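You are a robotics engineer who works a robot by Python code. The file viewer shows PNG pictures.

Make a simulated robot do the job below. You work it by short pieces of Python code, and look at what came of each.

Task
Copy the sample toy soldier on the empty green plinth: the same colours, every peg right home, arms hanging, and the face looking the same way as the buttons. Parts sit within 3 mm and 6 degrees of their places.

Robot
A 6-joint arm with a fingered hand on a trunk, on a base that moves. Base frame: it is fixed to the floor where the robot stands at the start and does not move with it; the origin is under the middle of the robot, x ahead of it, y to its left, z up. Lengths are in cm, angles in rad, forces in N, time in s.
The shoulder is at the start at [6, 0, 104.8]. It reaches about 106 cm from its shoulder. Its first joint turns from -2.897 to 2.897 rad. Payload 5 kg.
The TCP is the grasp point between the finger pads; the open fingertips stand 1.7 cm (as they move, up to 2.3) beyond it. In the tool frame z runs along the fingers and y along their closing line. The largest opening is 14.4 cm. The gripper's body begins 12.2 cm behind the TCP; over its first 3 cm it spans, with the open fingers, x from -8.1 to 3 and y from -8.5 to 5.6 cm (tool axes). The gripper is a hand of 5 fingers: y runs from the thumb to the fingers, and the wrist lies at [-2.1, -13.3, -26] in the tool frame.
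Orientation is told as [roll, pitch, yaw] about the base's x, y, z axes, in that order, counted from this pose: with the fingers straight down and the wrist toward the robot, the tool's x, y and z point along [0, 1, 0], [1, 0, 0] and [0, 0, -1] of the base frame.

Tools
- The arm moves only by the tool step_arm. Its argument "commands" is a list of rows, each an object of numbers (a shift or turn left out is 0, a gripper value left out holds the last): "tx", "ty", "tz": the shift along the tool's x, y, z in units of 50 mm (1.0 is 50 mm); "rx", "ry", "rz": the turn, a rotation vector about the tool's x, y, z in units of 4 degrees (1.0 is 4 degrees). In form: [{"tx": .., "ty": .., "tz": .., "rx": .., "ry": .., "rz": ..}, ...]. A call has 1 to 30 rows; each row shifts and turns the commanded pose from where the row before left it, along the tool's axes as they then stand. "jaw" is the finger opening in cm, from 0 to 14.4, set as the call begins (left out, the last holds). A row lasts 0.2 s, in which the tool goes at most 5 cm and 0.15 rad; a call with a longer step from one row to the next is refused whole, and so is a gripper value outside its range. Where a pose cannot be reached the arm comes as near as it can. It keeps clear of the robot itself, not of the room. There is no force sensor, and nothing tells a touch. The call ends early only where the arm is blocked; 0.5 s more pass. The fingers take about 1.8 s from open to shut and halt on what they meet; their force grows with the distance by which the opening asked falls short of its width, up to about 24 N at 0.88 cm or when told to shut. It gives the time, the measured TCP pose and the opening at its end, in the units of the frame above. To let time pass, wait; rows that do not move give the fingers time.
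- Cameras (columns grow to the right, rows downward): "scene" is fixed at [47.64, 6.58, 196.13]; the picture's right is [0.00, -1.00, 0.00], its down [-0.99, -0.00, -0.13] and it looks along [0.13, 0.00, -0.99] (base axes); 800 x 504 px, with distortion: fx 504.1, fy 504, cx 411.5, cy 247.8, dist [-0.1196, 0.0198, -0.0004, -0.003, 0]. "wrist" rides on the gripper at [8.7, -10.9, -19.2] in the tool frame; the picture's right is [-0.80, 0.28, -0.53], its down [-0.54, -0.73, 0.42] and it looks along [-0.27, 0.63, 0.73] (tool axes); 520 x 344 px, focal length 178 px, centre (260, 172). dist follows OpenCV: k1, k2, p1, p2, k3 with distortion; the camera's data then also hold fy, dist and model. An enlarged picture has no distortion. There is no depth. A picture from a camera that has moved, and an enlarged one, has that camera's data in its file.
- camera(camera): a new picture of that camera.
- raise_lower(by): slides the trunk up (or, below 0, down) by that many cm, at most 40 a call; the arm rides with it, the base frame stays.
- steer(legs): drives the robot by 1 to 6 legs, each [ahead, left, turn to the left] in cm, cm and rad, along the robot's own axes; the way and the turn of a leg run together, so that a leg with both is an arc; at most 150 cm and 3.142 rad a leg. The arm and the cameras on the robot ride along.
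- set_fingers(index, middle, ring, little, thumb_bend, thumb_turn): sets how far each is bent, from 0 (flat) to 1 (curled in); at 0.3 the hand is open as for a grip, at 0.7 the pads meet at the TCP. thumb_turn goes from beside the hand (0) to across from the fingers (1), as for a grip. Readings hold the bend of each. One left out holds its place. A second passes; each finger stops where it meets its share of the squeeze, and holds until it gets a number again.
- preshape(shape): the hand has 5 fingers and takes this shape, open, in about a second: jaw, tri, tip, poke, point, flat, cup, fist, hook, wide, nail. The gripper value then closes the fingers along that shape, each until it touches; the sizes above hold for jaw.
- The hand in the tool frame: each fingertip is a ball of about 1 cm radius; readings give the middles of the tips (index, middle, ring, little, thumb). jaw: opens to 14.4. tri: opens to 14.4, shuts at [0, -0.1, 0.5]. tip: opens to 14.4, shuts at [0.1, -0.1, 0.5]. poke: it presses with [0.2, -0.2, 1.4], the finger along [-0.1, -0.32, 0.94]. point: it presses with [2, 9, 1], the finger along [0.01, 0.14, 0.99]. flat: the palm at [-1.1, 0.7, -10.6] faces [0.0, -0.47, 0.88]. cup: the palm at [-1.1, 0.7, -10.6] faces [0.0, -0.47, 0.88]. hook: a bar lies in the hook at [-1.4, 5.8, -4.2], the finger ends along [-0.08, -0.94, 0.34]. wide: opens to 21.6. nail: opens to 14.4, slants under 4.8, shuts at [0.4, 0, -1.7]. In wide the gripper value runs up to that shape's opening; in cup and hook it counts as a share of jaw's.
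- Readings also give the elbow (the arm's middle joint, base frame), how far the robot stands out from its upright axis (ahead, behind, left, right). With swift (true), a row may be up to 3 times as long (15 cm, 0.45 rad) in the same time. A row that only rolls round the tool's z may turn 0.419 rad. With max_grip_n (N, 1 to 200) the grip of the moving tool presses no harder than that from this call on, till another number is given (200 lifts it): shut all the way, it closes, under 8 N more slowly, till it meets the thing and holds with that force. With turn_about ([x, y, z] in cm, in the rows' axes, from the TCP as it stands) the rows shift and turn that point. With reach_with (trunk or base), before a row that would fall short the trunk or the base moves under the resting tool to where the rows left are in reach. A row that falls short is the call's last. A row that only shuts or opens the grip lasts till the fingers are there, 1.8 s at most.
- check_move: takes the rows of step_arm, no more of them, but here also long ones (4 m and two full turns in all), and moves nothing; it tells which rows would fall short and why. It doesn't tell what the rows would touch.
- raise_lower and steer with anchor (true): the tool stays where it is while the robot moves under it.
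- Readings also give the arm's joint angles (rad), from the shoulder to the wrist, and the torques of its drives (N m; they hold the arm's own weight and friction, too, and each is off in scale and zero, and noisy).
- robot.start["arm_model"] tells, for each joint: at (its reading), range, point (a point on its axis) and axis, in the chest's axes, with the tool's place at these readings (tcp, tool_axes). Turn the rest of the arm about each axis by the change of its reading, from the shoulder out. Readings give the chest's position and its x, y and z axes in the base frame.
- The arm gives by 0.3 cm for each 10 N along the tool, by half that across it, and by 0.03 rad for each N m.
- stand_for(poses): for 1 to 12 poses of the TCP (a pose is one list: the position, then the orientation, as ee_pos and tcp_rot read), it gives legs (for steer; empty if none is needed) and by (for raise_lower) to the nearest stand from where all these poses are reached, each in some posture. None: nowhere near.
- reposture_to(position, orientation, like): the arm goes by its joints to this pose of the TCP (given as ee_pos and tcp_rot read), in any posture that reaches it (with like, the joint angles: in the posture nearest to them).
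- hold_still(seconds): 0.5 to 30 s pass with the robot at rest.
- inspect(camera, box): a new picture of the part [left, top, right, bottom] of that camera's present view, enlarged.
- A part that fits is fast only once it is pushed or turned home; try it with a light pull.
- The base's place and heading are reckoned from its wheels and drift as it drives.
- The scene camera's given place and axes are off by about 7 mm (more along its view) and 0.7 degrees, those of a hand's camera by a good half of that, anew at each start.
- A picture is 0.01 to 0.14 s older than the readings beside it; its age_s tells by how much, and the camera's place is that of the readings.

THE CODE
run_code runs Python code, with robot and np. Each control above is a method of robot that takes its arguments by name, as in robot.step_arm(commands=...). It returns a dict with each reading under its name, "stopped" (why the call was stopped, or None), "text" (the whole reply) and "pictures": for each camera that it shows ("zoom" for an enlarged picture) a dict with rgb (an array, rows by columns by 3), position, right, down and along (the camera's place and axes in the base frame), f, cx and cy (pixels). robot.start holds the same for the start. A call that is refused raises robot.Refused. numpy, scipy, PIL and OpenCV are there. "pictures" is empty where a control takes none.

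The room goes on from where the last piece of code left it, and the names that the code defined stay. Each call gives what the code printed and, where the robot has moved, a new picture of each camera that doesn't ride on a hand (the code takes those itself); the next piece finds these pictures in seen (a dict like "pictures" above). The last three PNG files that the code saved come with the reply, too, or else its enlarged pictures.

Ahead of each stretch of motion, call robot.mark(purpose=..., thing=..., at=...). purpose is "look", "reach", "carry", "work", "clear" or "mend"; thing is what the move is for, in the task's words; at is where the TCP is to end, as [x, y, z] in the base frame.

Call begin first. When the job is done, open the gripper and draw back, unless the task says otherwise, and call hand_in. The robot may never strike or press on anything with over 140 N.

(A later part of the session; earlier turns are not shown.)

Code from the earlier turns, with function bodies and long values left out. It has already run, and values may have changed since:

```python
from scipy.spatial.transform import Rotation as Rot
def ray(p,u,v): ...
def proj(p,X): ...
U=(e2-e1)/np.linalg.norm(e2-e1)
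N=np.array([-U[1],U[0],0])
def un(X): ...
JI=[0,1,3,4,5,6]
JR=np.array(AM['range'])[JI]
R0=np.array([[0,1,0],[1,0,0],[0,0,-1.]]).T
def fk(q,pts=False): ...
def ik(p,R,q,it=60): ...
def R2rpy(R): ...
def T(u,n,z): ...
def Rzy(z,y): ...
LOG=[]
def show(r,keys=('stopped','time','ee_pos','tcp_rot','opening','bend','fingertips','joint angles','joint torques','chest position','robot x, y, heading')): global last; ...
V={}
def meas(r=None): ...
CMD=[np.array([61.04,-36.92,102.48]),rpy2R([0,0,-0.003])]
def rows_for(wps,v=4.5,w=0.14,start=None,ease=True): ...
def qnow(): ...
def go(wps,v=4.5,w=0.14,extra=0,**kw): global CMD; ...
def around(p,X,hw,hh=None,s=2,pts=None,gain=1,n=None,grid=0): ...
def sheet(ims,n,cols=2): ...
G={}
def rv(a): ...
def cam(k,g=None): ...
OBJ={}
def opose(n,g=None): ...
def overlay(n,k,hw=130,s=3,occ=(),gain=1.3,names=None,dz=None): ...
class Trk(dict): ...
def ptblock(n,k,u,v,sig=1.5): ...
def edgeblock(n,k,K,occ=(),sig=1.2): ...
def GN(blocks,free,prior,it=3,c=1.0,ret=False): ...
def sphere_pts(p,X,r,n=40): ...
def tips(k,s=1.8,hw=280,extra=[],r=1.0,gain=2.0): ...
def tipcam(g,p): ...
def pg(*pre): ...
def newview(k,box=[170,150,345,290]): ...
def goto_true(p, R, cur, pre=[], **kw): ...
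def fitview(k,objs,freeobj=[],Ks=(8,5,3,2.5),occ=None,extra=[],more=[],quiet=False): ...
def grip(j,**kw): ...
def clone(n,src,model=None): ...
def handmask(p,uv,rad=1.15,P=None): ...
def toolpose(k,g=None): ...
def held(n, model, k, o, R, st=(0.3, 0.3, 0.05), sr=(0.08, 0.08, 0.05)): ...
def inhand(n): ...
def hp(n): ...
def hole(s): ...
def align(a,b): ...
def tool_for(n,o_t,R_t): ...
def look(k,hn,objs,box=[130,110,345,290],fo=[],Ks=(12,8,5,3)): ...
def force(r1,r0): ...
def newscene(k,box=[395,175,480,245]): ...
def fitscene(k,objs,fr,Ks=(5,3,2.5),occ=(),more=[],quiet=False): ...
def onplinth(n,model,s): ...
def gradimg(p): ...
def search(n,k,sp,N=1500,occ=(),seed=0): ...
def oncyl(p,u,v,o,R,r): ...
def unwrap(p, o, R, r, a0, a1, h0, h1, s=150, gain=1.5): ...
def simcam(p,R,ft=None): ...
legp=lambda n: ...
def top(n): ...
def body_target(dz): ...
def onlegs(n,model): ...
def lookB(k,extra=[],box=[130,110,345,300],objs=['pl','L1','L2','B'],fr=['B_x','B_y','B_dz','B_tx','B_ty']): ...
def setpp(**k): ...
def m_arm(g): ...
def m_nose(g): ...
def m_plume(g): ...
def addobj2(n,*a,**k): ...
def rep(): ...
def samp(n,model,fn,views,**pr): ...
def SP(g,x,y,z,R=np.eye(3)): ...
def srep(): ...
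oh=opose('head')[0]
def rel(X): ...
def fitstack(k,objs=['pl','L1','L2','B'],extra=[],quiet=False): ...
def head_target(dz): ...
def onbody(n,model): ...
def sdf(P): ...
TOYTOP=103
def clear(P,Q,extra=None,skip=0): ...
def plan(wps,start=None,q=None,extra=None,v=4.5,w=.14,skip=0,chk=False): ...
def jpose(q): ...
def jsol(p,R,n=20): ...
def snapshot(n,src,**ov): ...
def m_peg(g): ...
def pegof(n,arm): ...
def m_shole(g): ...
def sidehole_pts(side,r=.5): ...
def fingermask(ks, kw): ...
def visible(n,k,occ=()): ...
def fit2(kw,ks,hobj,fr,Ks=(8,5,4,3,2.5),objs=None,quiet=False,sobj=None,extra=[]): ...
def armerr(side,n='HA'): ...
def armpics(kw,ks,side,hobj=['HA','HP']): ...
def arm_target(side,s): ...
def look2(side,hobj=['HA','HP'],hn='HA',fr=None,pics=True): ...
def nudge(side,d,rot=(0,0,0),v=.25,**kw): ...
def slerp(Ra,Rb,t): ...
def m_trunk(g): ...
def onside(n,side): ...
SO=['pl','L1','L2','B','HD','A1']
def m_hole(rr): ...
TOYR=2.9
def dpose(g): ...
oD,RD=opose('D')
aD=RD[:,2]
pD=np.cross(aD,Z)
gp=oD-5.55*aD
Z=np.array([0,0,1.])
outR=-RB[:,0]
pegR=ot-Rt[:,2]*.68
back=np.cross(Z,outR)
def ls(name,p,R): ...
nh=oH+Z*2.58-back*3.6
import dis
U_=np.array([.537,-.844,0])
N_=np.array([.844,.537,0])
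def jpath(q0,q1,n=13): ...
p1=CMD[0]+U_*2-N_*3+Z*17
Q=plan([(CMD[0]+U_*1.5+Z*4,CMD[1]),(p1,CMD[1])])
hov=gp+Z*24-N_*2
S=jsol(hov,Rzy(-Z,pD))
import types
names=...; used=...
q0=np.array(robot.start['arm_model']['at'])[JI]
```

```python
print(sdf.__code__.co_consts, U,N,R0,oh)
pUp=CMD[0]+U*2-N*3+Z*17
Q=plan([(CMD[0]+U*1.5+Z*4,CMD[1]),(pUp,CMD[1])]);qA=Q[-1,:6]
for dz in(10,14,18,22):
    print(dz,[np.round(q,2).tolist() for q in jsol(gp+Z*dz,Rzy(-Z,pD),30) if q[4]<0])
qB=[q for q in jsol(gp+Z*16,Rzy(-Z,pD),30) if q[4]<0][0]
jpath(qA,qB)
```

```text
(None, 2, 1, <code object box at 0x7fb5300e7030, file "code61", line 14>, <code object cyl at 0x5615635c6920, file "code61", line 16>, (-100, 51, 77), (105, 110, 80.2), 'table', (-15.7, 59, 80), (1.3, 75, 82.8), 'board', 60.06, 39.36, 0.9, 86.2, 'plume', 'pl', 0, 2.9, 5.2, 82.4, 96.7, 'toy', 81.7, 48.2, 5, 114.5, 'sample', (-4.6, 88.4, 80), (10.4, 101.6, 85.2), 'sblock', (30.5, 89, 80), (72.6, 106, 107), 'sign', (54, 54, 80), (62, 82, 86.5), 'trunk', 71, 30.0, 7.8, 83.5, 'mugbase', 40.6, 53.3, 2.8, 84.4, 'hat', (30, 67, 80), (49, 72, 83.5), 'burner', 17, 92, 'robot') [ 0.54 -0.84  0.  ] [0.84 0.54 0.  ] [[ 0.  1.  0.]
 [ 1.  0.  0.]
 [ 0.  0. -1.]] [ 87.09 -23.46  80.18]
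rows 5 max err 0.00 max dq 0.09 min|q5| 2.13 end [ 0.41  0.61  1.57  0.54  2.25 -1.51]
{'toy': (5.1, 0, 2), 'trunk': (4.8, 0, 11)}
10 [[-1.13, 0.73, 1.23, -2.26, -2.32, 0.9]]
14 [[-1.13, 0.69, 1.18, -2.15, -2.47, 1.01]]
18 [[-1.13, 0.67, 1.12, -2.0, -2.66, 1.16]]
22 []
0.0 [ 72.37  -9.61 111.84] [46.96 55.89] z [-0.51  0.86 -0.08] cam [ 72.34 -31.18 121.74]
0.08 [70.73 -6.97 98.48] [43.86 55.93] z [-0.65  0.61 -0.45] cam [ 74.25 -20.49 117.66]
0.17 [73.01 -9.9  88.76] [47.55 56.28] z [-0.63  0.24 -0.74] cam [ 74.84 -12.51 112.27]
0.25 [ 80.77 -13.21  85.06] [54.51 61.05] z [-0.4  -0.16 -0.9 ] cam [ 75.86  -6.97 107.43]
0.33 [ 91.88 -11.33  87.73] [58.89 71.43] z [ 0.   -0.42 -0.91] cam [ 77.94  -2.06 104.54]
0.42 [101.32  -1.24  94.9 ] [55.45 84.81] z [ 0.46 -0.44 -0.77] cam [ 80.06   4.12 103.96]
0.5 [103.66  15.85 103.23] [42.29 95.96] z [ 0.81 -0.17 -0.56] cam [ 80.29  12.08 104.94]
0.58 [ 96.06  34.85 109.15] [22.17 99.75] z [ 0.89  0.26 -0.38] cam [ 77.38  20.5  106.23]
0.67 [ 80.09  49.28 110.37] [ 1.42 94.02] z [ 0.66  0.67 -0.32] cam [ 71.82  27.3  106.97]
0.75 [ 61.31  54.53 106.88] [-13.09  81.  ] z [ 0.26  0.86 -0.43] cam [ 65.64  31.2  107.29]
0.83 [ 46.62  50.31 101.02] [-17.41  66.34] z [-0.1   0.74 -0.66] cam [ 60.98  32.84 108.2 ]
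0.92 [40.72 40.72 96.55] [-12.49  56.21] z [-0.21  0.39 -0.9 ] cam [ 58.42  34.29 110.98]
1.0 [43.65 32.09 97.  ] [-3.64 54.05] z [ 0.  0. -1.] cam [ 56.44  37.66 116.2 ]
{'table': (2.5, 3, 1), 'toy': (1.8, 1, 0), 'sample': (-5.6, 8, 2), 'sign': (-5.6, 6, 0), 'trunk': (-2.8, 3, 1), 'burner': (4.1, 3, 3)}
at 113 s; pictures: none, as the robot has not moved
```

```python
from scipy.optimize import least_squares
from scipy.interpolate import CubicSpline
def optpath(qa,qb,ppath,n=14,wp=.25,wr=3.,wa=4.):
    ts=np.linspace(0,1,n+1);X0=np.array([qa+(qb-qa)*t for t in ts[1:-1]])
    def res(x):
        Qs=np.vstack([qa,x.reshape(-1,6),qb]);Ps=[jpose(q) for q in Qs]
        r=[np.diff(Qs,axis=0).ravel(),wa*np.diff(Qs,2,axis=0).ravel()*.5]
        r.append(np.concatenate([wp*(p-ppath(t)) for (p,R),t in zip(Ps,ts)]))
        r.append(np.concatenate([wr*Rot.from_matrix(b[1]@a[1].T).as_rotvec() for a,b in zip(Ps[:-1],Ps[1:])]))
        return np.concatenate(r)
    s=least_squares(res,X0.ravel(),bounds=(np.tile(JR[:,0]+.1,n-1),np.tile(JR[:,1]-.1,n-1)),max_nfev=40)
    return np.vstack([qa,s.x.reshape(-1,6),qb])
hovD=gp+Z*9
qB=[q for q in jsol(hovD,Rzy(-Z,pD),30) if q[4]<0][0]
pa=jpose(qA)[0]
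cs=CubicSpline([0,.2,.5,.8,1],[pa,T(34,55,113),T(12,54,108),T(-1,54,98),hovD])
Qs=optpath(qA,qB,cs)
for q in Qs:p,R=jpose(q);print(q,un(p),'z',R[:,2],'y',R[:,1])
clear([jpose(q) for q in Qs],np.c_[Qs,np.zeros((len(Qs),2))],None,0)
```

```text
[ 0.41  0.61  1.57  0.54  2.25 -1.51] [ 46.96  55.89 111.84] z [-0.51  0.86 -0.08] y [0.86 0.51 0.02]
[ 0.36  0.4   1.65  0.53  2.01 -1.48] [ 42.78  55.57 112.75] z [-0.49  0.77 -0.41] y [0.83 0.55 0.04]
[ 0.25  0.17  1.75  0.5   1.75 -1.43] [ 38.08  55.31 113.1 ] z [-0.41  0.6  -0.68] y [0.8  0.6  0.05]
[ 0.08 -0.04  1.86  0.43  1.48 -1.33] [ 32.85  55.05 112.94] z [-0.29  0.38 -0.88] y [0.74 0.67 0.04]
[-0.16 -0.23  1.97  0.31  1.19 -1.17] [ 27.35  54.72 112.33] z [-0.11  0.16 -0.98] y [0.68 0.73 0.04]
[-0.45 -0.37  2.1   0.11  0.91 -0.93] [ 21.89  54.34 111.31] z [ 0.11 -0.01 -0.99] y [0.59 0.81 0.05]
[-0.73 -0.46  2.24 -0.19  0.65 -0.63] [ 16.67  54.03 109.84] z [ 0.34 -0.08 -0.94] y [0.45 0.89 0.09]
[-0.94 -0.5   2.38 -0.58  0.43 -0.29] [ 11.86  54.2  107.89] z [ 0.56 -0.04 -0.83] y [0.25 0.96 0.12]
[-1.01 -0.45  2.47 -1.01  0.16  0.06] [  7.23  55.61 105.74] z [ 0.7   0.09 -0.71] y [-0.02  0.99  0.11]
[-0.93 -0.35  2.47 -1.46 -0.23  0.37] [  3.11  56.57 103.42] z [ 0.71  0.3  -0.64] y [-0.37  0.93  0.02]
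[-0.83 -0.25  2.37 -1.82 -0.67  0.57] [  1.    54.58 100.73] z [ 0.58  0.44 -0.68] y [-0.7   0.7  -0.14]
[-0.82 -0.04  2.13 -2.05 -1.07  0.69] [-0.7  53.94 98.5 ] z [ 0.39  0.48 -0.78] y [-0.91  0.32 -0.26]
[-0.89  0.22  1.82 -2.19 -1.47  0.77] [-2.17 53.94 95.83] z [ 0.19  0.41 -0.89] y [-0.95 -0.15 -0.27]
[-1.    0.48  1.51 -2.26 -1.87  0.83] [-3.15 53.91 92.95] z [ 0.05  0.24 -0.97] y [-0.79 -0.58 -0.19]
[-1.13  0.74  1.24 -2.28 -2.29  0.88] [-3.64 54.05 90.  ] z [ 0.  0. -1.] y [-0.47 -0.88 -0.  ]
{}
at 113 s; pictures: none, as the robot has not moved
```

```python
robot.mark(purpose='mend',thing="the soldier's second arm, lying on the bench",at=[float(v) for v in gp+Z*.5])
r=robot.preshape(shape='nail');show(r)
r=go([(CMD[0]+U*1.5+Z*4,CMD[1]),(pUp,CMD[1])],v=3.2,jaw=2.8,max_grip_n=200)
show(r,keys=('opening','bend','fingertips'))
newscene('s10',[440,110,560,210]);p=cam('s10');x,R=meas(last)
ft=np.array(last['fingertips']);pts=[(proj(p,np.array([x+R@f for f in ft[[0,4]]])),(255,0,0)),(proj(p,np.array([x+R@np.array([0,a,b]) for a in np.arange(-4,4.1,1) for b in np.arange(-4,3.1,1)])),(0,255,255))]
sheet([around(p,x-R[:,2]*2,250,s=2,gain=1.5),around(p,x-R[:,2]*2,250,s=2,pts=pts,gain=1.5)],'a.png',2)
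```

```text
stopped None
time 114.0
ee_pos [73.76, -6.17, 95.0]
tcp_rot [1.495, -0.019, 0.54]
opening 13.64
bend [0.31, 0.92, 0.97, 0.97, 0.29, 0.97]
fingertips [[0.16, 7.8, 0.53], [-1.41, -0.47, -6.61], [-3.51, -0.94, -8.28], [-5.23, -1.09, -9.0], [-0.04, -7.59, 0.48]]
joint angles [0.353, 0.897, 0.0, 1.552, 0.641, 2.084, -1.669]
joint torques [0.07, -33.3, 1.6, -11.18, 2.3, 2.89, -0.21]
chest position [14.14, -14.81, 104.77]
robot x, y, heading [13.82, -14.75, -0.005]
stopped None
time 116.2
ee_pos [72.37, -9.74, 111.91]
tcp_rot [1.494, -0.019, 0.54]
opening 3.19
joint angles [0.417, 0.606, 0.0, 1.567, 0.538, 2.253, -1.51]
joint torques [-0.19, -30.26, 1.34, -14.04, 2.86, 2.94, -0.31]
cmd [ 72.37  -9.61 111.84] meas-cmd [ 0.   -0.13  0.07] [-0.  0.  0.] chest z 104.77
opening 3.19
bend [0.72, 0.93, 0.95, 0.96, 0.48, 1.0]
fingertips [[0.39, 2.24, -1.62], [-1.29, -0.44, -6.71], [-3.45, -1.02, -7.9], [-5.06, -1.09, -8.75], [0.25, -2.9, -1.77]]
at 116 s; pictures: scene, a.png
```

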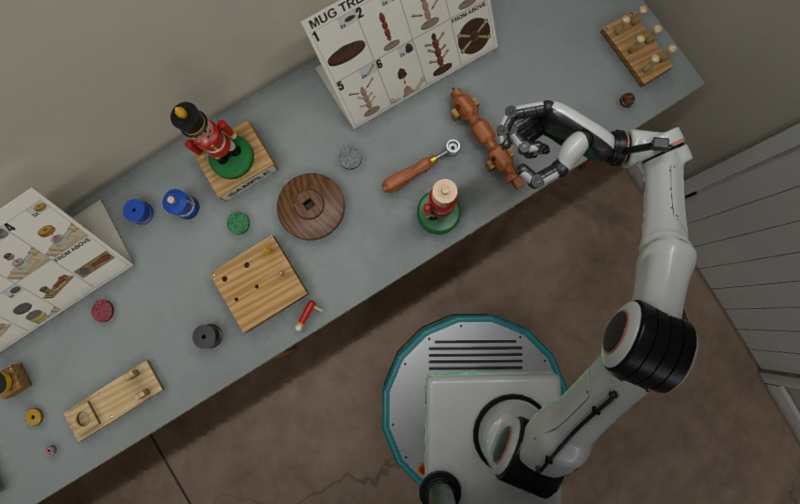

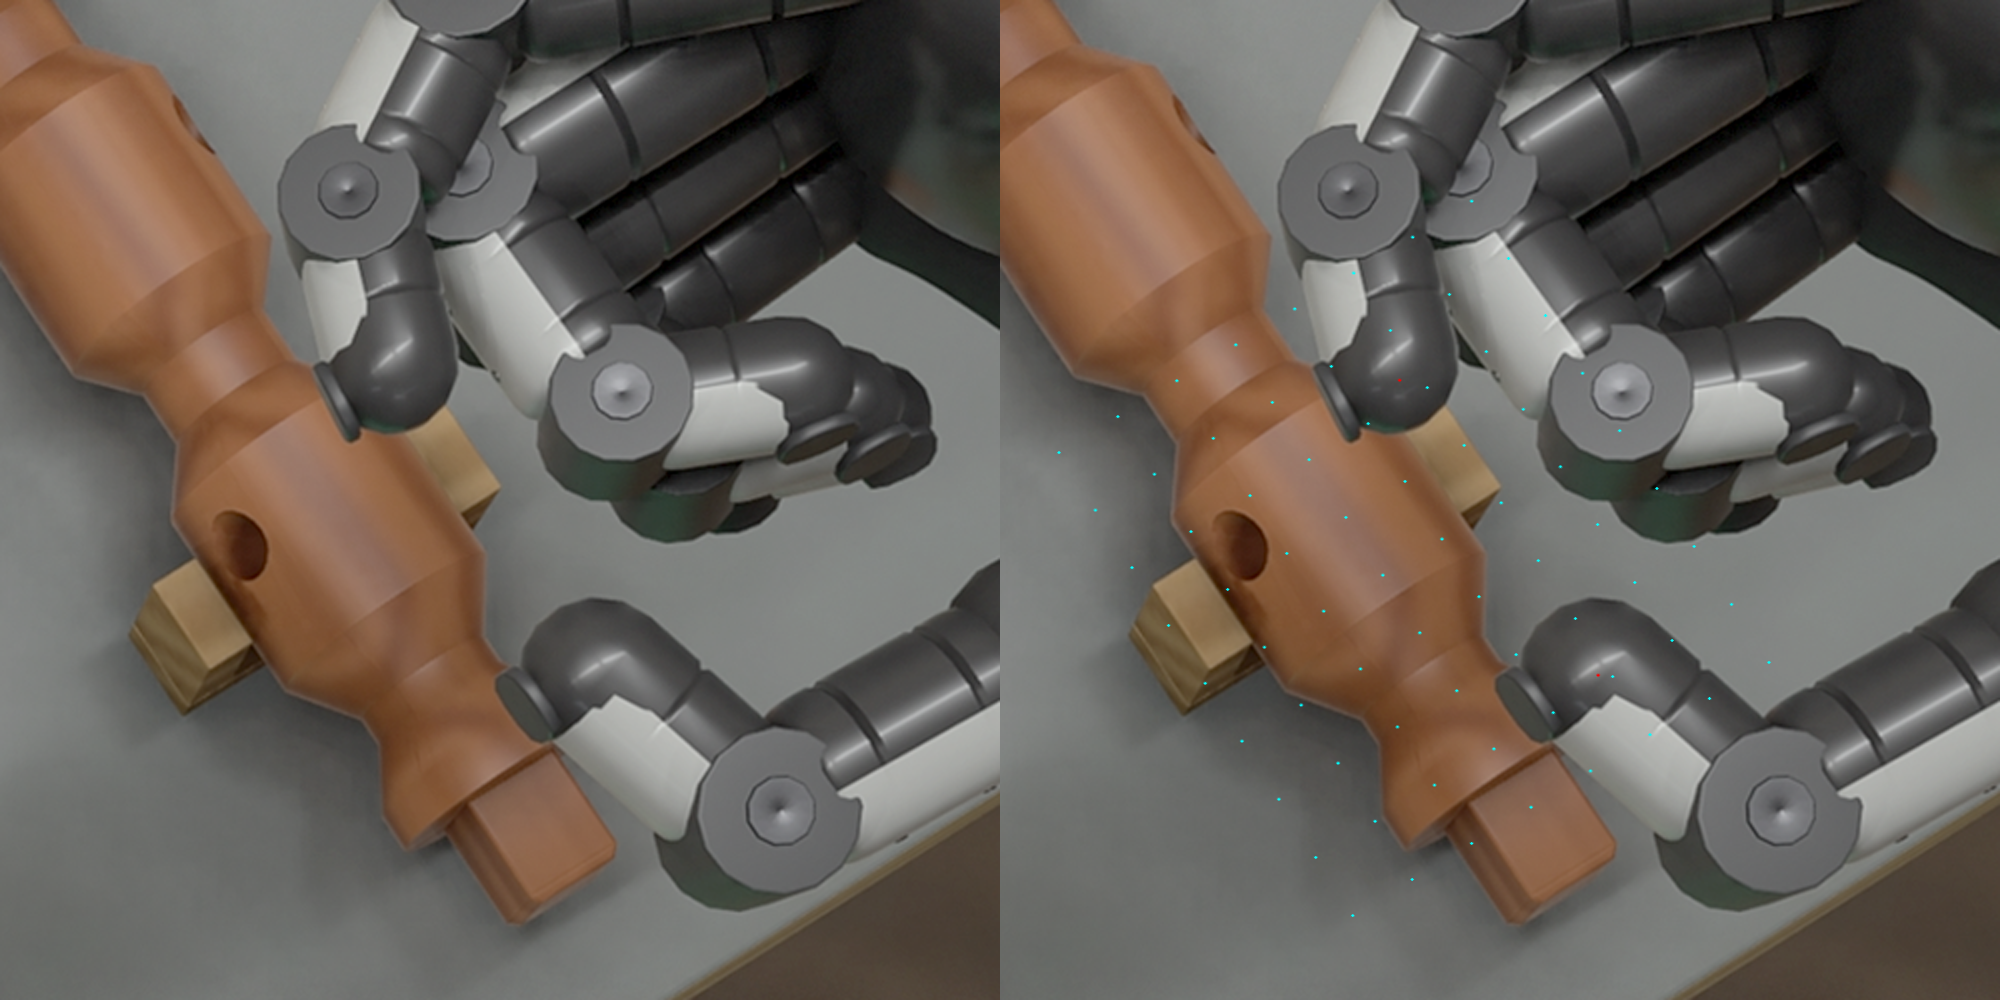

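```python
def jwps(Qs,m=4):
    sp=CubicSpline(np.linspace(0,1,len(Qs)),Qs,bc_type='natural');ts=np.linspace(0,1,(len(Qs)-1)*m+1)[1:]
    p0,R0_=jpose(Qs[0]);dp=CMD[0]-p0;dr=Rot.from_matrix(CMD[1]@R0_.T).as_rotvec();W=[]
    for t in ts:
        p,R=jpose(sp(t));k=max(0,1-3*t);W.append((p+k*dp,rv(dr*k)@R))
    return W
hovD=gp+Z*5.0-aD*.32
qB=[q for q in jsol(hovD,Rzy(-Z,pD),30) if q[4]<0][0]
cs=CubicSpline([0,.2,.5,.8,1],[jpose(qnow())[0],T(34,55,113),T(12,54,108),T(-1.5,54,97),hovD])
Qs=optpath(qnow(),qB,cs,wr=4.)
W=jwps(Qs)
rows,P=rows_for(W,4.5,.145);print(len(rows))
Q=plan(W,w=.145);print(Q[:,:6])
for p,R in P[-8:]:print(un(p),R[:,2])
rows2=rows_for(W,4.5,.145*len(rows)/29.5)[0];print(len(rows2));print(robot.check_move(commands=rows2[:30])['text'])
```

```text
56
rows 56 max err 0.00 max dq 0.13 min|q5| 0.04 end [-1.14  0.78  1.26 -2.35 -2.17  0.8 ]
{'table': (4.3, 55, 0), 'board': (3.3, 55, 2)}
[[ 0.4   0.56  1.59  0.54  2.2  -1.52]
 [ 0.39  0.51  1.61  0.54  2.14 -1.53]
 [ 0.37  0.46  1.63  0.54  2.09 -1.53]
 [ 0.36  0.41  1.65  0.54  2.04 -1.54]
 [ 0.34  0.36  1.68  0.54  1.98 -1.54]
 [ 0.32  0.31  1.7   0.54  1.92 -1.55]
 [ 0.29  0.25  1.73  0.54  1.86 -1.55]
 [ 0.26  0.2   1.76  0.53  1.8  -1.54]
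 [ 0.23  0.14  1.79  0.53  1.74 -1.54]
 [ 0.2   0.09  1.82  0.53  1.67 -1.53]
 [ 0.16  0.03  1.85  0.52  1.6  -1.52]
 [ 0.11 -0.02  1.88  0.51  1.53 -1.5 ]
 [ 0.07 -0.07  1.91  0.5   1.46 -1.48]
 [ 0.01 -0.12  1.94  0.49  1.39 -1.45]
 [-0.04 -0.17  1.97  0.47  1.31 -1.42]
 [-0.11 -0.22  2.    0.44  1.23 -1.38]
 [-0.17 -0.26  2.03  0.41  1.16 -1.33]
 [-0.24 -0.31  2.06  0.37  1.08 -1.28]
 [-0.32 -0.34  2.09  0.32  1.   -1.23]
 [-0.39 -0.38  2.12  0.27  0.93 -1.17]
 [-0.47 -0.41  2.15  0.21  0.85 -1.1 ]
 [-0.54 -0.43  2.18  0.14  0.78 -1.02]
 [-0.62 -0.45  2.21  0.06  0.71 -0.94]
 [-0.69 -0.47  2.25 -0.02  0.65 -0.86]
 [-0.76 -0.49  2.28 -0.12  0.58 -0.77]
 [-0.82 -0.5   2.32 -0.22  0.52 -0.68]
 [-0.87 -0.5   2.35 -0.32  0.46 -0.59]
 [-0.92 -0.5   2.38 -0.44  0.4  -0.49]
 [-0.96 -0.49  2.41 -0.55  0.34 -0.39]
 [-0.99 -0.48  2.43 -0.67  0.28 -0.29]
 [-1.01 -0.46  2.45 -0.8   0.21 -0.19]
 [-1.02 -0.44  2.47 -0.93  0.14 -0.09]
 [-1.01 -0.41  2.47 -1.06  0.05  0.01]
 [-0.99 -0.39  2.48 -1.18 -0.04  0.1 ]
 [-0.97 -0.36  2.47 -1.31 -0.14  0.2 ]
 [-0.94 -0.33  2.47 -1.43 -0.25  0.28]
 [-0.91 -0.31  2.45 -1.55 -0.35  0.35]
 [-0.88 -0.29  2.43 -1.65 -0.46  0.42]
 [-0.86 -0.27  2.41 -1.74 -0.56  0.47]
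 [-0.84 -0.23  2.37 -1.83 -0.67  0.52]
 [-0.83 -0.19  2.32 -1.9  -0.77  0.57]
 [-0.83 -0.14  2.26 -1.97 -0.86  0.6 ]
 [-0.83 -0.08  2.2  -2.02 -0.96  0.63]
 [-0.84 -0.02  2.12 -2.07 -1.05  0.66]
 [-0.85  0.04  2.05 -2.12 -1.15  0.68]
 [-0.87  0.11  1.98 -2.16 -1.24  0.7 ]
 [-0.89  0.17  1.9  -2.19 -1.33  0.72]
 [-0.91  0.24  1.83 -2.22 -1.42  0.73]
 [-0.94  0.31  1.76 -2.25 -1.52  0.74]
 [-0.96  0.38  1.68 -2.27 -1.61  0.76]
 [-0.99  0.44  1.61 -2.29 -1.7   0.77]
 [-1.02  0.51  1.54 -2.31 -1.79  0.78]
 [-1.05  0.58  1.47 -2.32 -1.89  0.78]
 [-1.08  0.65  1.4  -2.33 -1.98  0.79]
 [-1.11  0.71  1.33 -2.34 -2.07  0.8 ]
 [-1.14  0.78  1.26 -2.35 -2.17  0.8 ]]
[-2.99 53.92 93.29] [ 0.16  0.38 -0.91]
[-3.24 53.92 92.33] [ 0.12  0.34 -0.93]
[-3.45 53.91 91.33] [ 0.09  0.29 -0.95]
[-3.62 53.87 90.3 ] [ 0.06  0.24 -0.97]
[-3.75 53.82 89.23] [ 0.03  0.19 -0.98]
[-3.84 53.78 88.14] [ 0.01  0.13 -0.99]
[-3.89 53.79 87.06] [ 0.    0.06 -1.  ]
[-3.91 53.9  86.  ] [ 0.  0. -1.]
56
every row is in reach
fingertips at the last pose, as now bent (base frame): [[49.7, 23.8, 108.1], [47.3, 20.7, 112.7], [48.3, 19.9, 115.0], [48.9, 19.6, 116.7], [49.5, 18.5, 107.7]]
at 116 s; pictures: scene
```

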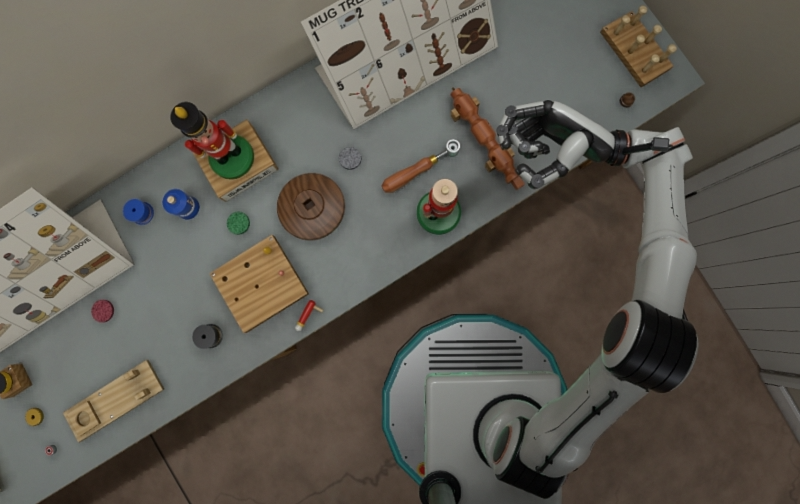

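```python
np.set_printoptions(precision=3,suppress=True,linewidth=170)
print('HA inhand',inhand('HA')[0],'\n',inhand('HA')[1],OBJ['HA']['k'])
for i,l in enumerate(LOG):
    if l['time']>68:print(i,l['time'],l['ee_pos'],l['tcp_rot'],l['opening'],[l['fingertips'][j] for j in(0,1,4)])
print([ (k,V[k]['read']['time']) for k in V])
```

```text
HA inhand [1.49  0.001 0.895] 
 [[ 0.077  0.016  0.997]
 [-0.041 -0.999  0.02 ]
 [ 0.996 -0.043 -0.076]] w46
36 68.5 [87.25, -23.7, 83.89] [0.002, 0.005, -0.618] 7.17 [[1.25, 4.6, 0.54], [-1.14, 4.58, 0.59], [-0.07, -4.68, 0.53]]
37 70.8 [87.23, -23.7, 83.84] [0.0, 0.008, -0.617] 4.03 [[1.13, 2.99, 0.51], [-1.19, 2.7, 0.52], [0.0, -3.19, 0.38]]
38 75.5 [69.35, 0.57, 103.21] [-0.003, 0.005, 1.739] 4.04 [[1.13, 2.99, 0.51], [-1.19, 2.7, 0.52], [0.0, -3.19, 0.38]]
39 76.3 [69.74, 0.29, 102.49] [-0.004, 0.008, 1.74] 4.04 [[1.13, 2.99, 0.51], [-1.19, 2.7, 0.52], [0.0, -3.19, 0.38]]
40 77.8 [69.85, 0.32, 100.98] [-0.005, 0.005, 1.74] 4.05 [[1.13, 2.99, 0.51], [-1.19, 2.7, 0.52], [0.0, -3.19, 0.38]]
41 79.3 [69.92, 0.4, 106.39] [-0.008, 0.007, 1.74] 6.54 [[1.3, 4.27, 0.63], [-1.27, 4.33, 0.67], [0.04, -4.35, 0.34]]
42 83.3 [47.11, 45.59, 87.42] [0.002, -0.047, 2.129] 3.74 [[1.17, 2.83, 0.47], [-1.18, 2.74, 0.51], [0.02, -2.91, 0.4]]
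43 84.6 [47.75, 45.54, 84.55] [0.002, -0.043, 2.128] 3.77 [[1.17, 2.83, 0.47], [-1.18, 2.74, 0.51], [0.08, -3.07, 0.35]]
44 85.5 [47.61, 45.53, 84.38] [0.005, 0.011, 2.134] 2.87 [[1.23, 2.16, 0.52], [-1.06, 2.03, 0.46], [0.18, -1.57, 0.28]]
45 86.3 [47.57, 45.37, 84.45] [0.002, 0.006, 2.134] 0.97 [[1.28, 1.71, 0.62], [-1.17, 1.67, 0.58], [-0.03, -1.82, 0.45]]
46 88.0 [47.47, 45.59, 87.91] [0.002, 0.006, 2.134] 1.32 [[1.32, 1.58, 0.62], [-1.28, 1.71, 0.56], [-0.01, -1.72, 0.43]]
47 92.1 [65.56, 6.4, 93.69] [-1.566, 0.006, 0.583] 1.19 [[1.32, 1.58, 0.62], [-1.32, 1.6, 0.63], [-0.01, -1.72, 0.43]]
48 93.0 [65.52, 6.17, 93.31] [-1.569, 0.004, 0.561] 1.19 [[1.32, 1.58, 0.62], [-1.32, 1.6, 0.63], [-0.01, -1.72, 0.43]]
49 93.7 [65.87, 5.85, 93.4] [-1.569, 0.004, 0.562] 1.19 [[1.32, 1.58, 0.62], [-1.32, 1.6, 0.63], [-0.01, -1.72, 0.43]]
50 94.9 [66.11, 5.54, 93.48] [-1.568, 0.004, 0.56] 1.18 [[1.32, 1.58, 0.62], [-1.32, 1.6, 0.63], [-0.01, -1.72, 0.43]]
51 96.2 [66.43, 4.8, 93.56] [-1.568, 0.002, 0.563] 1.18 [[1.32, 1.58, 0.62], [-1.32, 1.6, 0.63], [-0.01, -1.72, 0.43]]
52 97.3 [67.02, 4.18, 93.42] [-1.568, 0.002, 0.563] 1.2 [[1.31, 1.59, 0.53], [-1.24, 1.59, 0.54], [-0.01, -1.72, 0.43]]
53 99.6 [65.09, 7.11, 94.25] [-1.568, 0.002, 0.563] 3.15 [[1.26, 2.63, 0.6], [-1.27, 2.61, 0.52], [0.01, -2.91, 0.5]]
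54 103.3 [51.3, 41.25, 87.09] [-0.08, 0.002, -1.01] 3.15 [[1.33, 2.65, 0.58], [-1.27, 2.61, 0.52], [0.01, -2.91, 0.5]]
55 104.4 [51.49, 41.45, 84.37] [-0.075, 0.001, -1.016] 3.22 [[1.18, 2.62, 0.55], [-1.27, 2.61, 0.52], [0.01, -2.91, 0.5]]
56 106.1 [51.47, 41.47, 84.33] [-0.075, 0.001, -1.014] 1.44 [[1.23, 1.73, 0.62], [-1.36, 1.68, 0.56], [0.03, -1.72, 0.34]]
57 107.6 [51.39, 41.55, 88.33] [-0.075, 0.003, -1.014] 1.36 [[1.17, 1.72, 0.64], [-1.35, 1.58, 0.52], [0.03, -1.72, 0.34]]
58 113.1 [73.75, -6.15, 95.02] [1.495, -0.021, 0.54] 0.0 [[1.18, 0.62, 0.46], [-1.19, 0.69, 0.55], [-0.02, -0.56, 0.3]]
59 114.0 [73.76, -6.17, 95.0] [1.495, -0.019, 0.54] 13.64 [[0.16, 7.8, 0.53], [-1.41, -0.47, -6.61], [-0.04, -7.59, 0.48]]
60 116.2 [72.37, -9.74, 111.91] [1.494, -0.019, 0.54] 3.19 [[0.39, 2.24, -1.62], [-1.29, -0.44, -6.71], [0.25, -2.9, -1.77]]
61 116.2 [72.37, -9.74, 111.91] [1.494, -0.019, 0.54] 3.19 [[0.39, 2.24, -1.62], [-1.29, -0.44, -6.71], [0.25, -2.9, -1.77]]
[('w1', 2.6), ('s', 2.6), ('w2', 4.7), ('w3', 6.9), ('w4', 9.5), ('w5', 10.7), ('w6', 13.0), ('w7', 17.0), ('w8', 18.0), ('w9', 19.5), ('w10', 20.2), ('w11', 21.1), ('tmpv', 21.1), ('s1', 21.1), ('w12', 23.5), ('w13', 29.0), ('s2', 29.0), ('w14', 31.5), ('w15', 36.5), ('w16', 37.6), ('w17', 39.5), ('w18', 43.9), ('w19', 47.4), ('s3', 47.4), ('w20', 50.7), ('w21', 51.6), ('w22', 52.2), ('w23', 53.6), ('w24', 57.1), ('w25', 58.8), ('w26', 60.3), ('w27', 63.4), ('w28', 66.7), ('s4', 66.7), ('w29', 70.8), ('w30', 75.5), ('w31', 76.3), ('s5', 76.3), ('w32', 77.8), ('w33', 83.3), ('s6', 83.3), ('w34', 84.6), ('w35', 86.3), ('w36', 88.0), ('w37', 92.1), ('s7', 92.1), ('s7b', 92.1), ('w38', 93.0), ('sv38', 93.0), ('w39', 93.7), ('sv39', 93.7), ('w40', 94.9), ('sv40', 94.9), ('w41', 96.2), ('sv41', 96.2), ('w42', 97.3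), ('sv42', 97.3), ('w43', 103.3), ('s8', 103.3), ('w44', 104.4), ('w45', 107.6), ('w46', 113.1), ('sv46', 113.1), ('s9', 113.1), ('s10', 116.2)]
at 116 s; pictures: none, as the robot has not moved
```

```python
ims=[]
for k in['w34','w35','w36','w37','w42','w44','w45']:
    p=cam(k);x,R=toolpose(k);ft=np.array(V[k]['read']['fingertips'])
    pts=[(np.vstack([sphere_pts(p,x+R@f,r_) for f,r_ in((ft[0],.9),(ft[1],.9),(ft[4],1.07))]),(0,255,255))]
    ims.append(around(p,x+R@[0,0,.6],170,s=1.45,pts=pts,gain=1.4));print(k,x,V[k]['read']['ee_pos'])
sheet(ims,'a.png',4)
print(G['zb'],G['zt'])
```

```text
w34 [47.757 45.768 84.51 ] [47.75, 45.54, 84.55]
w35 [47.539 45.703 84.445] [47.57, 45.37, 84.45]
w36 [47.446 45.767 87.884] [47.47, 45.59, 87.91]
w37 [65.575  6.479 93.92 ] [65.56, 6.4, 93.69]
w42 [67.054  4.192 93.64 ] [67.02, 4.18, 93.42]
w44 [51.522 41.398 84.473] [51.49, 41.45, 84.37]
w45 [51.386 41.34  88.251] [51.39, 41.55, 88.33]
82.7114588236578 80.11573083949945
at 116 s; pictures: a.png
```

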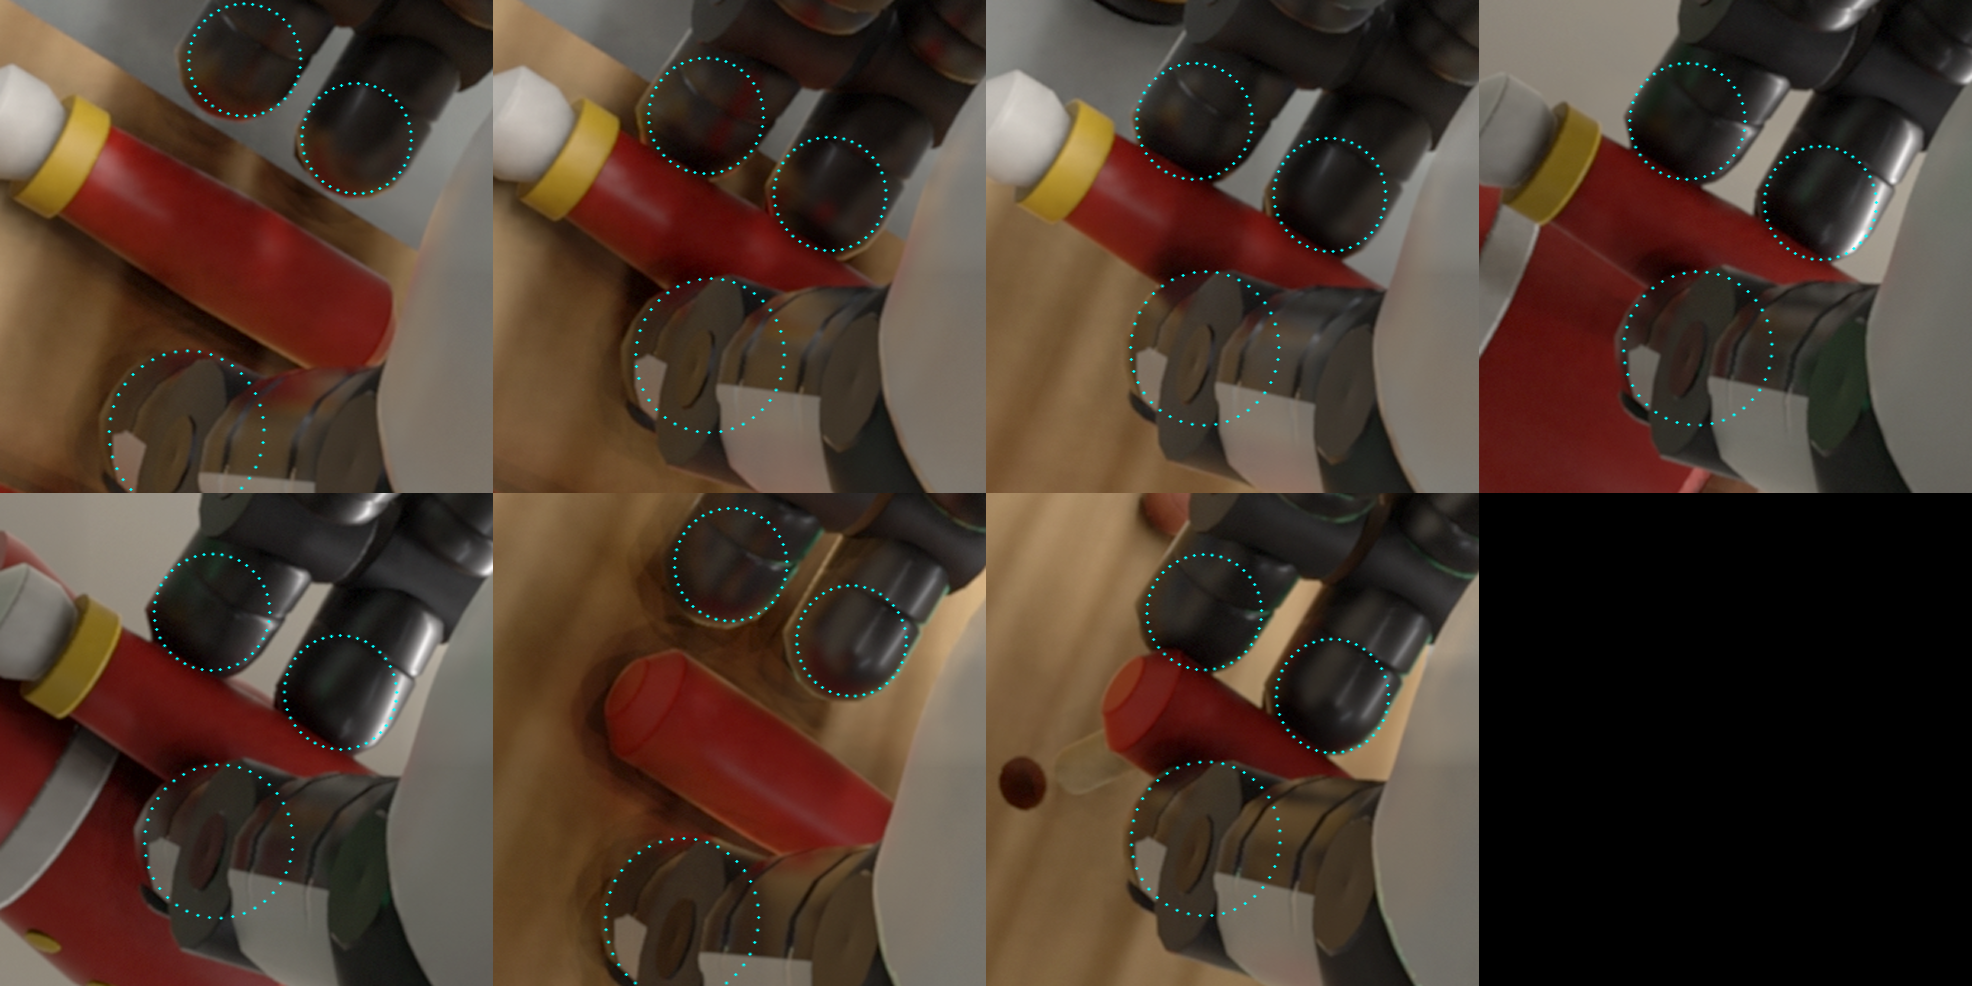

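```python
import linecache
ks=sorted([k for k in linecache.cache if k.startswith('code')],key=lambda s:int(s[4:]))
x,R=toolpose('w46');x,R=meas(V['w46']['read']);print(x)
p=cam('sv46');a=around(p,x-R[:,2]*3,230,s=2,gain=1.6,grid=50)
p=cam('w46');x2,R2=toolpose('w46');b=around(p,x2+R2@[1,2,-3],460,s=1,gain=1.8,grid=100)
sheet([a,b],'a.png',2)
print(proj(cam('sv46'),x-R[:,2]*3),proj(cam('w46'),x2+R2@[1,2,-3]))
```

```text
[73.75 -6.15 95.02]
[[3114.831 1225.931]] [[1614.337 1096.39 ]]
at 116 s; pictures: a.png
```

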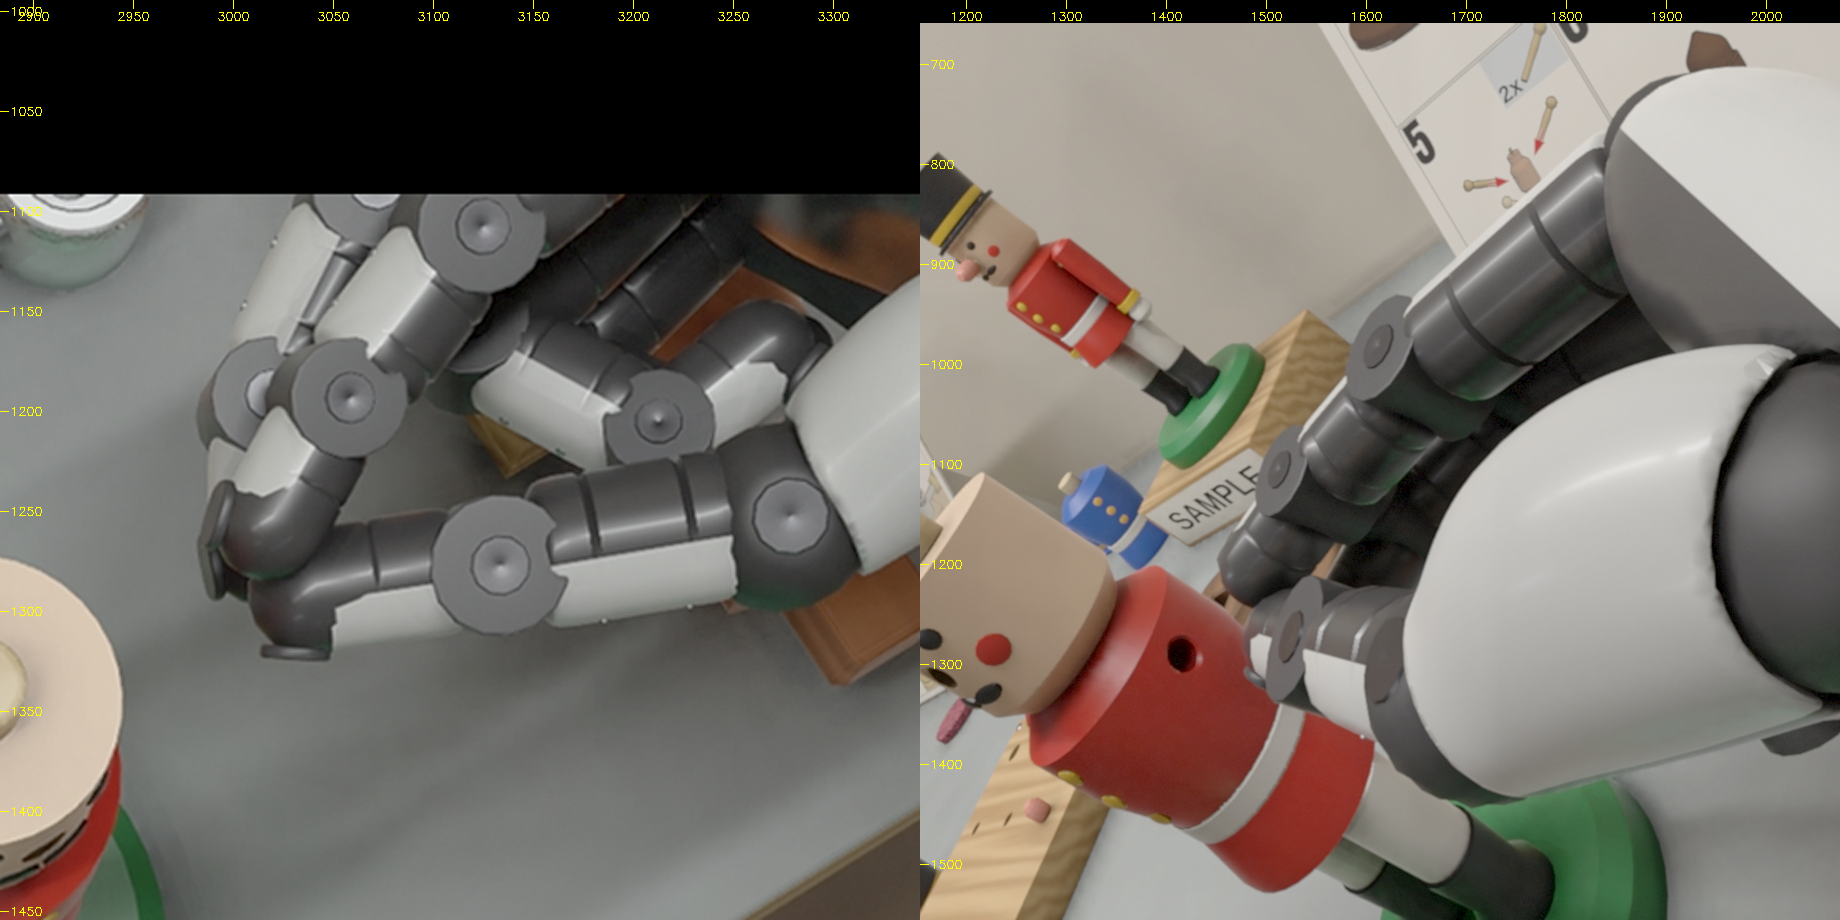

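```python
fitview('w46',SO,Ks=(14,10,6,4,3),occ=SO,quiet=True)
x,R=toolpose('w46');print(x,R2rpy(R))
def tri2(k1,a,k2,b):
    o1,d1=ray(cam(k1),*a);o2,d2=ray(cam(k2),*b);t=np.linalg.lstsq(np.c_[d1,-d2],o2-o1,rcond=None)[0];return (o1+t[0]*d1+o2+t[1]*d2)/2,np.linalg.norm(o1+t[0]*d1-o2-t[1]*d2)
for n,a,b in(('DIP',(3059.8,1194.9),(1512.3,1106.4)),('PIP',(3126.3,1109.4),(1612.3,981.4)),('thIP',(3134.8,1278.4),(1525,1273)),('thMP',(3279.8,1253.4),(1615,1305)),('iball',(3021,1259.5),(1487,1205))):
    X,e=tri2('sv46',a,'w46',b);print(n,R.T@(X-x),e)
print(V['w46']['read']['fingertips'])
# IK for the insertion with lean about the peg and tilt of the peg
def insR(lean,tilt):
    # lean: hand end lowered, tilt: peg pitched against the tool's y
    return rv(-outR*np.radians(lean)*sgn)@rv(back*np.radians(-tilt)*sg2)@Rzy(-Z,-outR)
sgn=1;sg2=1
Rr=insR(15,0);sgn=1 if Rr[2,0]>0 else -1
Rr=insR(0,10);sg2=1 if Rr[2,1]>0 else -1
for lean in(0,10,15,20,25,30,40):
    for tilt in(0,10):
        Rr=insR(lean,tilt);pp=pegR-Rr[:,0]*4.7-Rr[:,2]*.85
        print(lean,tilt,Rr[:,2],[np.round(q,2).tolist() for q in jsol(pp,Rr,30)])
```

```text
[73.803 -6.023 95.064] [ 1.494 -0.021  0.542]
DIP [ 2.483  1.406 -1.58 ] 0.01789820154117264
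PIP [ 2.726  2.686 -4.979] 0.06679497161520322
thIP [ 1.355 -2.196 -2.425] 0.030629148565017056
thMP [ 1.842 -4.175 -6.874] 0.12578965161821903
iball [1.447 0.349 0.529] 0.036892513138576846
[[1.18, 0.62, 0.46], [-1.19, 0.69, 0.55], [-3.52, -0.67, -9.26], [-5.21, -0.89, -10.0], [-0.02, -0.56, 0.3]]
0 0 [ 0.  0. -1.] [[-0.07, 0.65, 1.22, -0.1, 1.98, -2.81], [-0.07, 0.65, 1.22, -1.94, -1.98, 1.64]]
0 10 [-0.095  0.145 -0.985] [[-0.01, 0.74, 1.13, -0.08, 2.17, -2.95], [-0.01, 0.74, 1.13, -1.71, -2.17, 1.71]]
10 0 [-0.145 -0.095 -0.985] [[-0.1, 0.8, 1.01, -0.29, 2.22, -2.79], [-0.1, 0.8, 1.01, -1.85, -2.22, 1.93]]
10 10 [-0.238  0.051 -0.97 ] [[-0.05, 0.89, 0.93, -0.27, 2.4, -2.92], [-0.05, 0.89, 0.93, -1.6, -2.4, 2.04]]
15 0 [-0.216 -0.142 -0.966] [[-0.12, 0.88, 0.89, -0.41, 2.37, -2.82], [-0.12, 0.88, 0.89, -1.77, -2.37, 2.1]]
15 10 [-0.308  0.005 -0.951] [[-0.06, 0.97, 0.81, -0.4, 2.55, -2.95], [-0.06, 0.97, 0.81, -1.49, -2.55, 2.24]]
20 0 [-0.286 -0.188 -0.94 ] [[-0.13, 0.98, 0.76, -0.56, 2.56, -2.88], [-0.13, 0.98, 0.76, -1.64, -2.56, 2.32]]
20 10 [-0.377 -0.04  -0.925] [[-0.07, 1.06, 0.68, -1.3, -2.77, 2.53]]
25 0 [-0.353 -0.232 -0.906] []
25 10 [-0.443 -0.083 -0.893] []
30 0 [-0.418 -0.274 -0.866] []
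30 10 [-0.507 -0.125 -0.853] []
40 0 [-0.537 -0.353 -0.766] []
40 10 [-0.624 -0.202 -0.754] []
at 116 s; pictures: none, as the robot has not moved
```

```python
def resamp(W,v=4.5,w=.14,n=None,ease=0):
    Ws=[tuple(CMD)]+list(W);d=[0]
    for a,b in zip(Ws[:-1],Ws[1:]):d.append(d[-1]+max(np.linalg.norm(b[0]-a[0])/v,np.linalg.norm(Rot.from_matrix(b[1]@a[1].T).as_rotvec())/w))
    d=np.array(d);n=n or int(np.ceil(d[-1]));out=[]
    for s in np.linspace(0,d[-1],n+1)[1:]:
        i=min(np.searchsorted(d,s-1e-9),len(d)-1);t=(s-d[i-1])/(d[i]-d[i-1])
        out.append((Ws[i-1][0]*(1-t)+Ws[i][0]*t,slerp(Ws[i-1][1],Ws[i][1],t)))
    return out
RD=Rzy(-Z,pD);pickD=oD-5.37*aD+.1*pD;pickD[2]=G['zt']+1.65
hovD=pickD+Z*3.2
qB=[q for q in jsol(hovD+Z*1.5,RD,30) if q[4]<0][0]
cs=CubicSpline([0,.2,.5,.8,1],[jpose(qnow())[0],T(34,55,113),T(12,54,108),T(-1.5,54,97),hovD+Z*1.5])
Qs=optpath(qnow(),qB,cs,wr=4.)
W=resamp(jwps(Qs,8),4.5,.146);print(len(W))
W=W+[(hovD,RD)]
Q=plan(W,v=4.9,w=.149);print(Q[::3,:6])
rows=rows_for(W,4.9,.149)[0];print(len(rows));print(robot.check_move(commands=rows_for(resamp(W,n=30),9,.3)[0])['text'])
```

```text
36
rows 37 max err 0.00 max dq 0.22 min|q5| 0.06 end [-1.132  0.788  1.277 -2.377 -2.135  0.777]
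{'table': (3.3, 36, 2), 'board': (2.6, 36, 2)}
[[ 0.392  0.525  1.601  0.542  2.159 -1.524]
 [ 0.292  0.251  1.731  0.536  1.861 -1.547]
 [ 0.098 -0.039  1.889  0.509  1.508 -1.493]
 [-0.232 -0.299  2.053  0.377  1.092 -1.294]
 [-0.661 -0.466  2.235  0.012  0.672 -0.896]
 [-0.975 -0.49   2.416 -0.594  0.322 -0.358]
 [-0.982 -0.373  2.476 -1.244 -0.085  0.147]
 [-0.866 -0.273  2.418 -1.71  -0.524  0.454]
 [-0.828 -0.113  2.229 -1.996 -0.912  0.616]
 [-0.873  0.122  1.961 -2.166 -1.264  0.703]
 [-0.958  0.37   1.685 -2.268 -1.607  0.754]
 [-1.06   0.612  1.427 -2.326 -1.95   0.787]
 [-1.132  0.788  1.277 -2.377 -2.135  0.777]]
37
would fall short: row 16, 17, 18, 19, 20, 22, 23, 24, 25, 26, 27, 28, 29, 30 (row 16: the arm can't take that pose from this posture; short by 2.0 cm and 0.157 rad; another posture of the arm reaches the last pose; with reach_with the robot looks for a place from which the rows are in reach)
fingertips at the last pose, as now bent (base frame): [[42.8, 29.7, 86.8], [42.8, 32.8, 91.9], [40.9, 34.4, 93.0], [39.6, 35.2, 93.9], [45.2, 34.4, 86.8]]
at 116 s; pictures: scene
```

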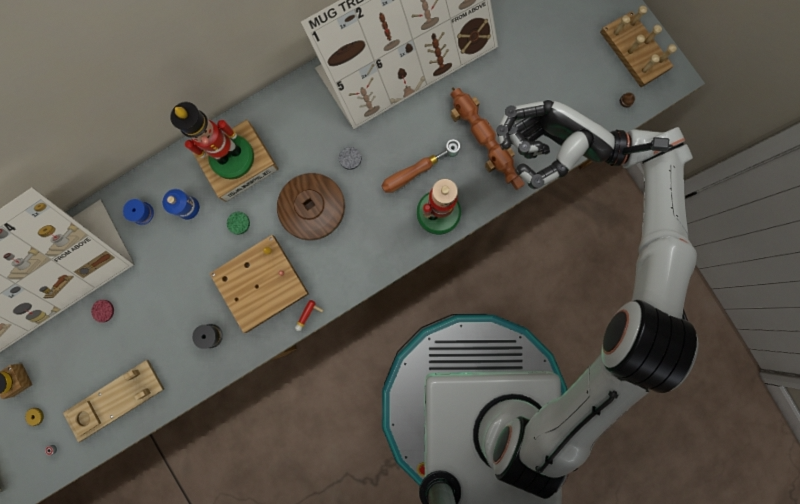

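```python
def jsolz(p,R,dz,n=24):return jsol(np.array(p)-Z*dz,R,n)
for dz in(-10,0,10,20):
    print('trunk',dz)
    print('  pick',[np.round(q,2).tolist() for q in jsolz(pickD,RD,dz)])
    for lean,tilt in((15,0),(15,10),(15,20)):
        Rr=insR(lean,tilt);pp=pegR-Rr[:,0]*4.7-Rr[:,2]*.85
        print('  ',lean,tilt,[np.round(q,2).tolist() for q in jsolz(pp,Rr,dz)])
    print('  nose',[np.round(q,2).tolist() for q in jsolz(nh,Rzy(back,-outR),dz)])
```

```text
trunk -10
  pick [[-1.13, 0.71, 1.23, -0.84, 2.34, 2.32], [-1.13, 0.71, 1.23, -2.24, -2.34, 0.91]]
   15 0 []
   15 10 []
   15 20 []
  nose [[0.36, 0.01, 2.41, 0.93, 1.93, 1.67], [0.36, 0.01, 2.41, -0.96, -1.93, -0.22]]
trunk 0
  pick [[-1.13, 0.83, 1.29, -0.66, 2.05, 2.49], [-1.13, 0.83, 1.29, -2.42, -2.05, 0.73]]
   15 0 [[-0.12, 0.88, 0.89, -0.41, 2.37, -2.82], [-0.12, 0.88, 0.89, -1.77, -2.37, 2.1]]
   15 10 [[-0.06, 0.97, 0.81, -0.4, 2.55, -2.95], [-0.06, 0.97, 0.81, -1.49, -2.55, 2.24]]
   15 20 [[-0.01, 1.05, 0.74, -1.16, -2.76, 2.44]]
  nose [[0.36, 0.28, 2.42, 0.93, 1.92, 1.38], [0.36, 0.28, 2.43, -0.97, -1.92, -0.51]]
trunk 10
  pick [[-1.13, 0.99, 1.27, -0.56, 1.85, 2.59], [-1.13, 0.99, 1.27, -2.53, -1.85, 0.62]]
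   15 0 [[-0.12, 0.97, 0.99, -0.25, 2.1, -2.73], [-0.12, 0.97, 0.99, -1.96, -2.1, 1.84]]
   15 10 [[-0.06, 1.06, 0.89, -0.23, 2.28, -2.85], [-0.06, 1.06, 0.89, -1.72, -2.28, 1.94]]
   15 20 [[-0.01, 1.16, 0.79, -0.24, 2.48, -2.99], [-0.01, 1.16, 0.79, -1.45, -2.48, 2.09]]
  nose [[0.36, 0.6, 2.36, 0.93, 1.92, 1.13], [0.36, 0.6, 2.36, -0.97, -1.92, -0.77]]
trunk 20
  pick [[-1.13, 1.19, 1.18, -0.49, 1.71, 2.65], [-1.13, 1.19, 1.18, -2.59, -1.71, 0.55]]
   15 0 [[-0.12, 1.11, 0.99, -0.16, 1.91, -2.69], [-0.12, 1.11, 0.99, -2.06, -1.91, 1.68]]
   15 10 [[-0.06, 1.21, 0.86, -0.14, 2.11, -2.82], [-0.06, 1.21, 0.86, -1.84, -2.11, 1.77]]
   15 20 [[-0.01, 1.34, 0.71, -0.16, 2.34, -2.95], [-0.01, 1.34, 0.71, -1.57, -2.34, 1.92]]
  nose [[0.36, 0.92, 2.22, 0.93, 1.91, 0.96], [0.36, 0.92, 2.22, -0.98, -1.91, -0.96]]
at 116 s; pictures: none, as the robot has not moved
```

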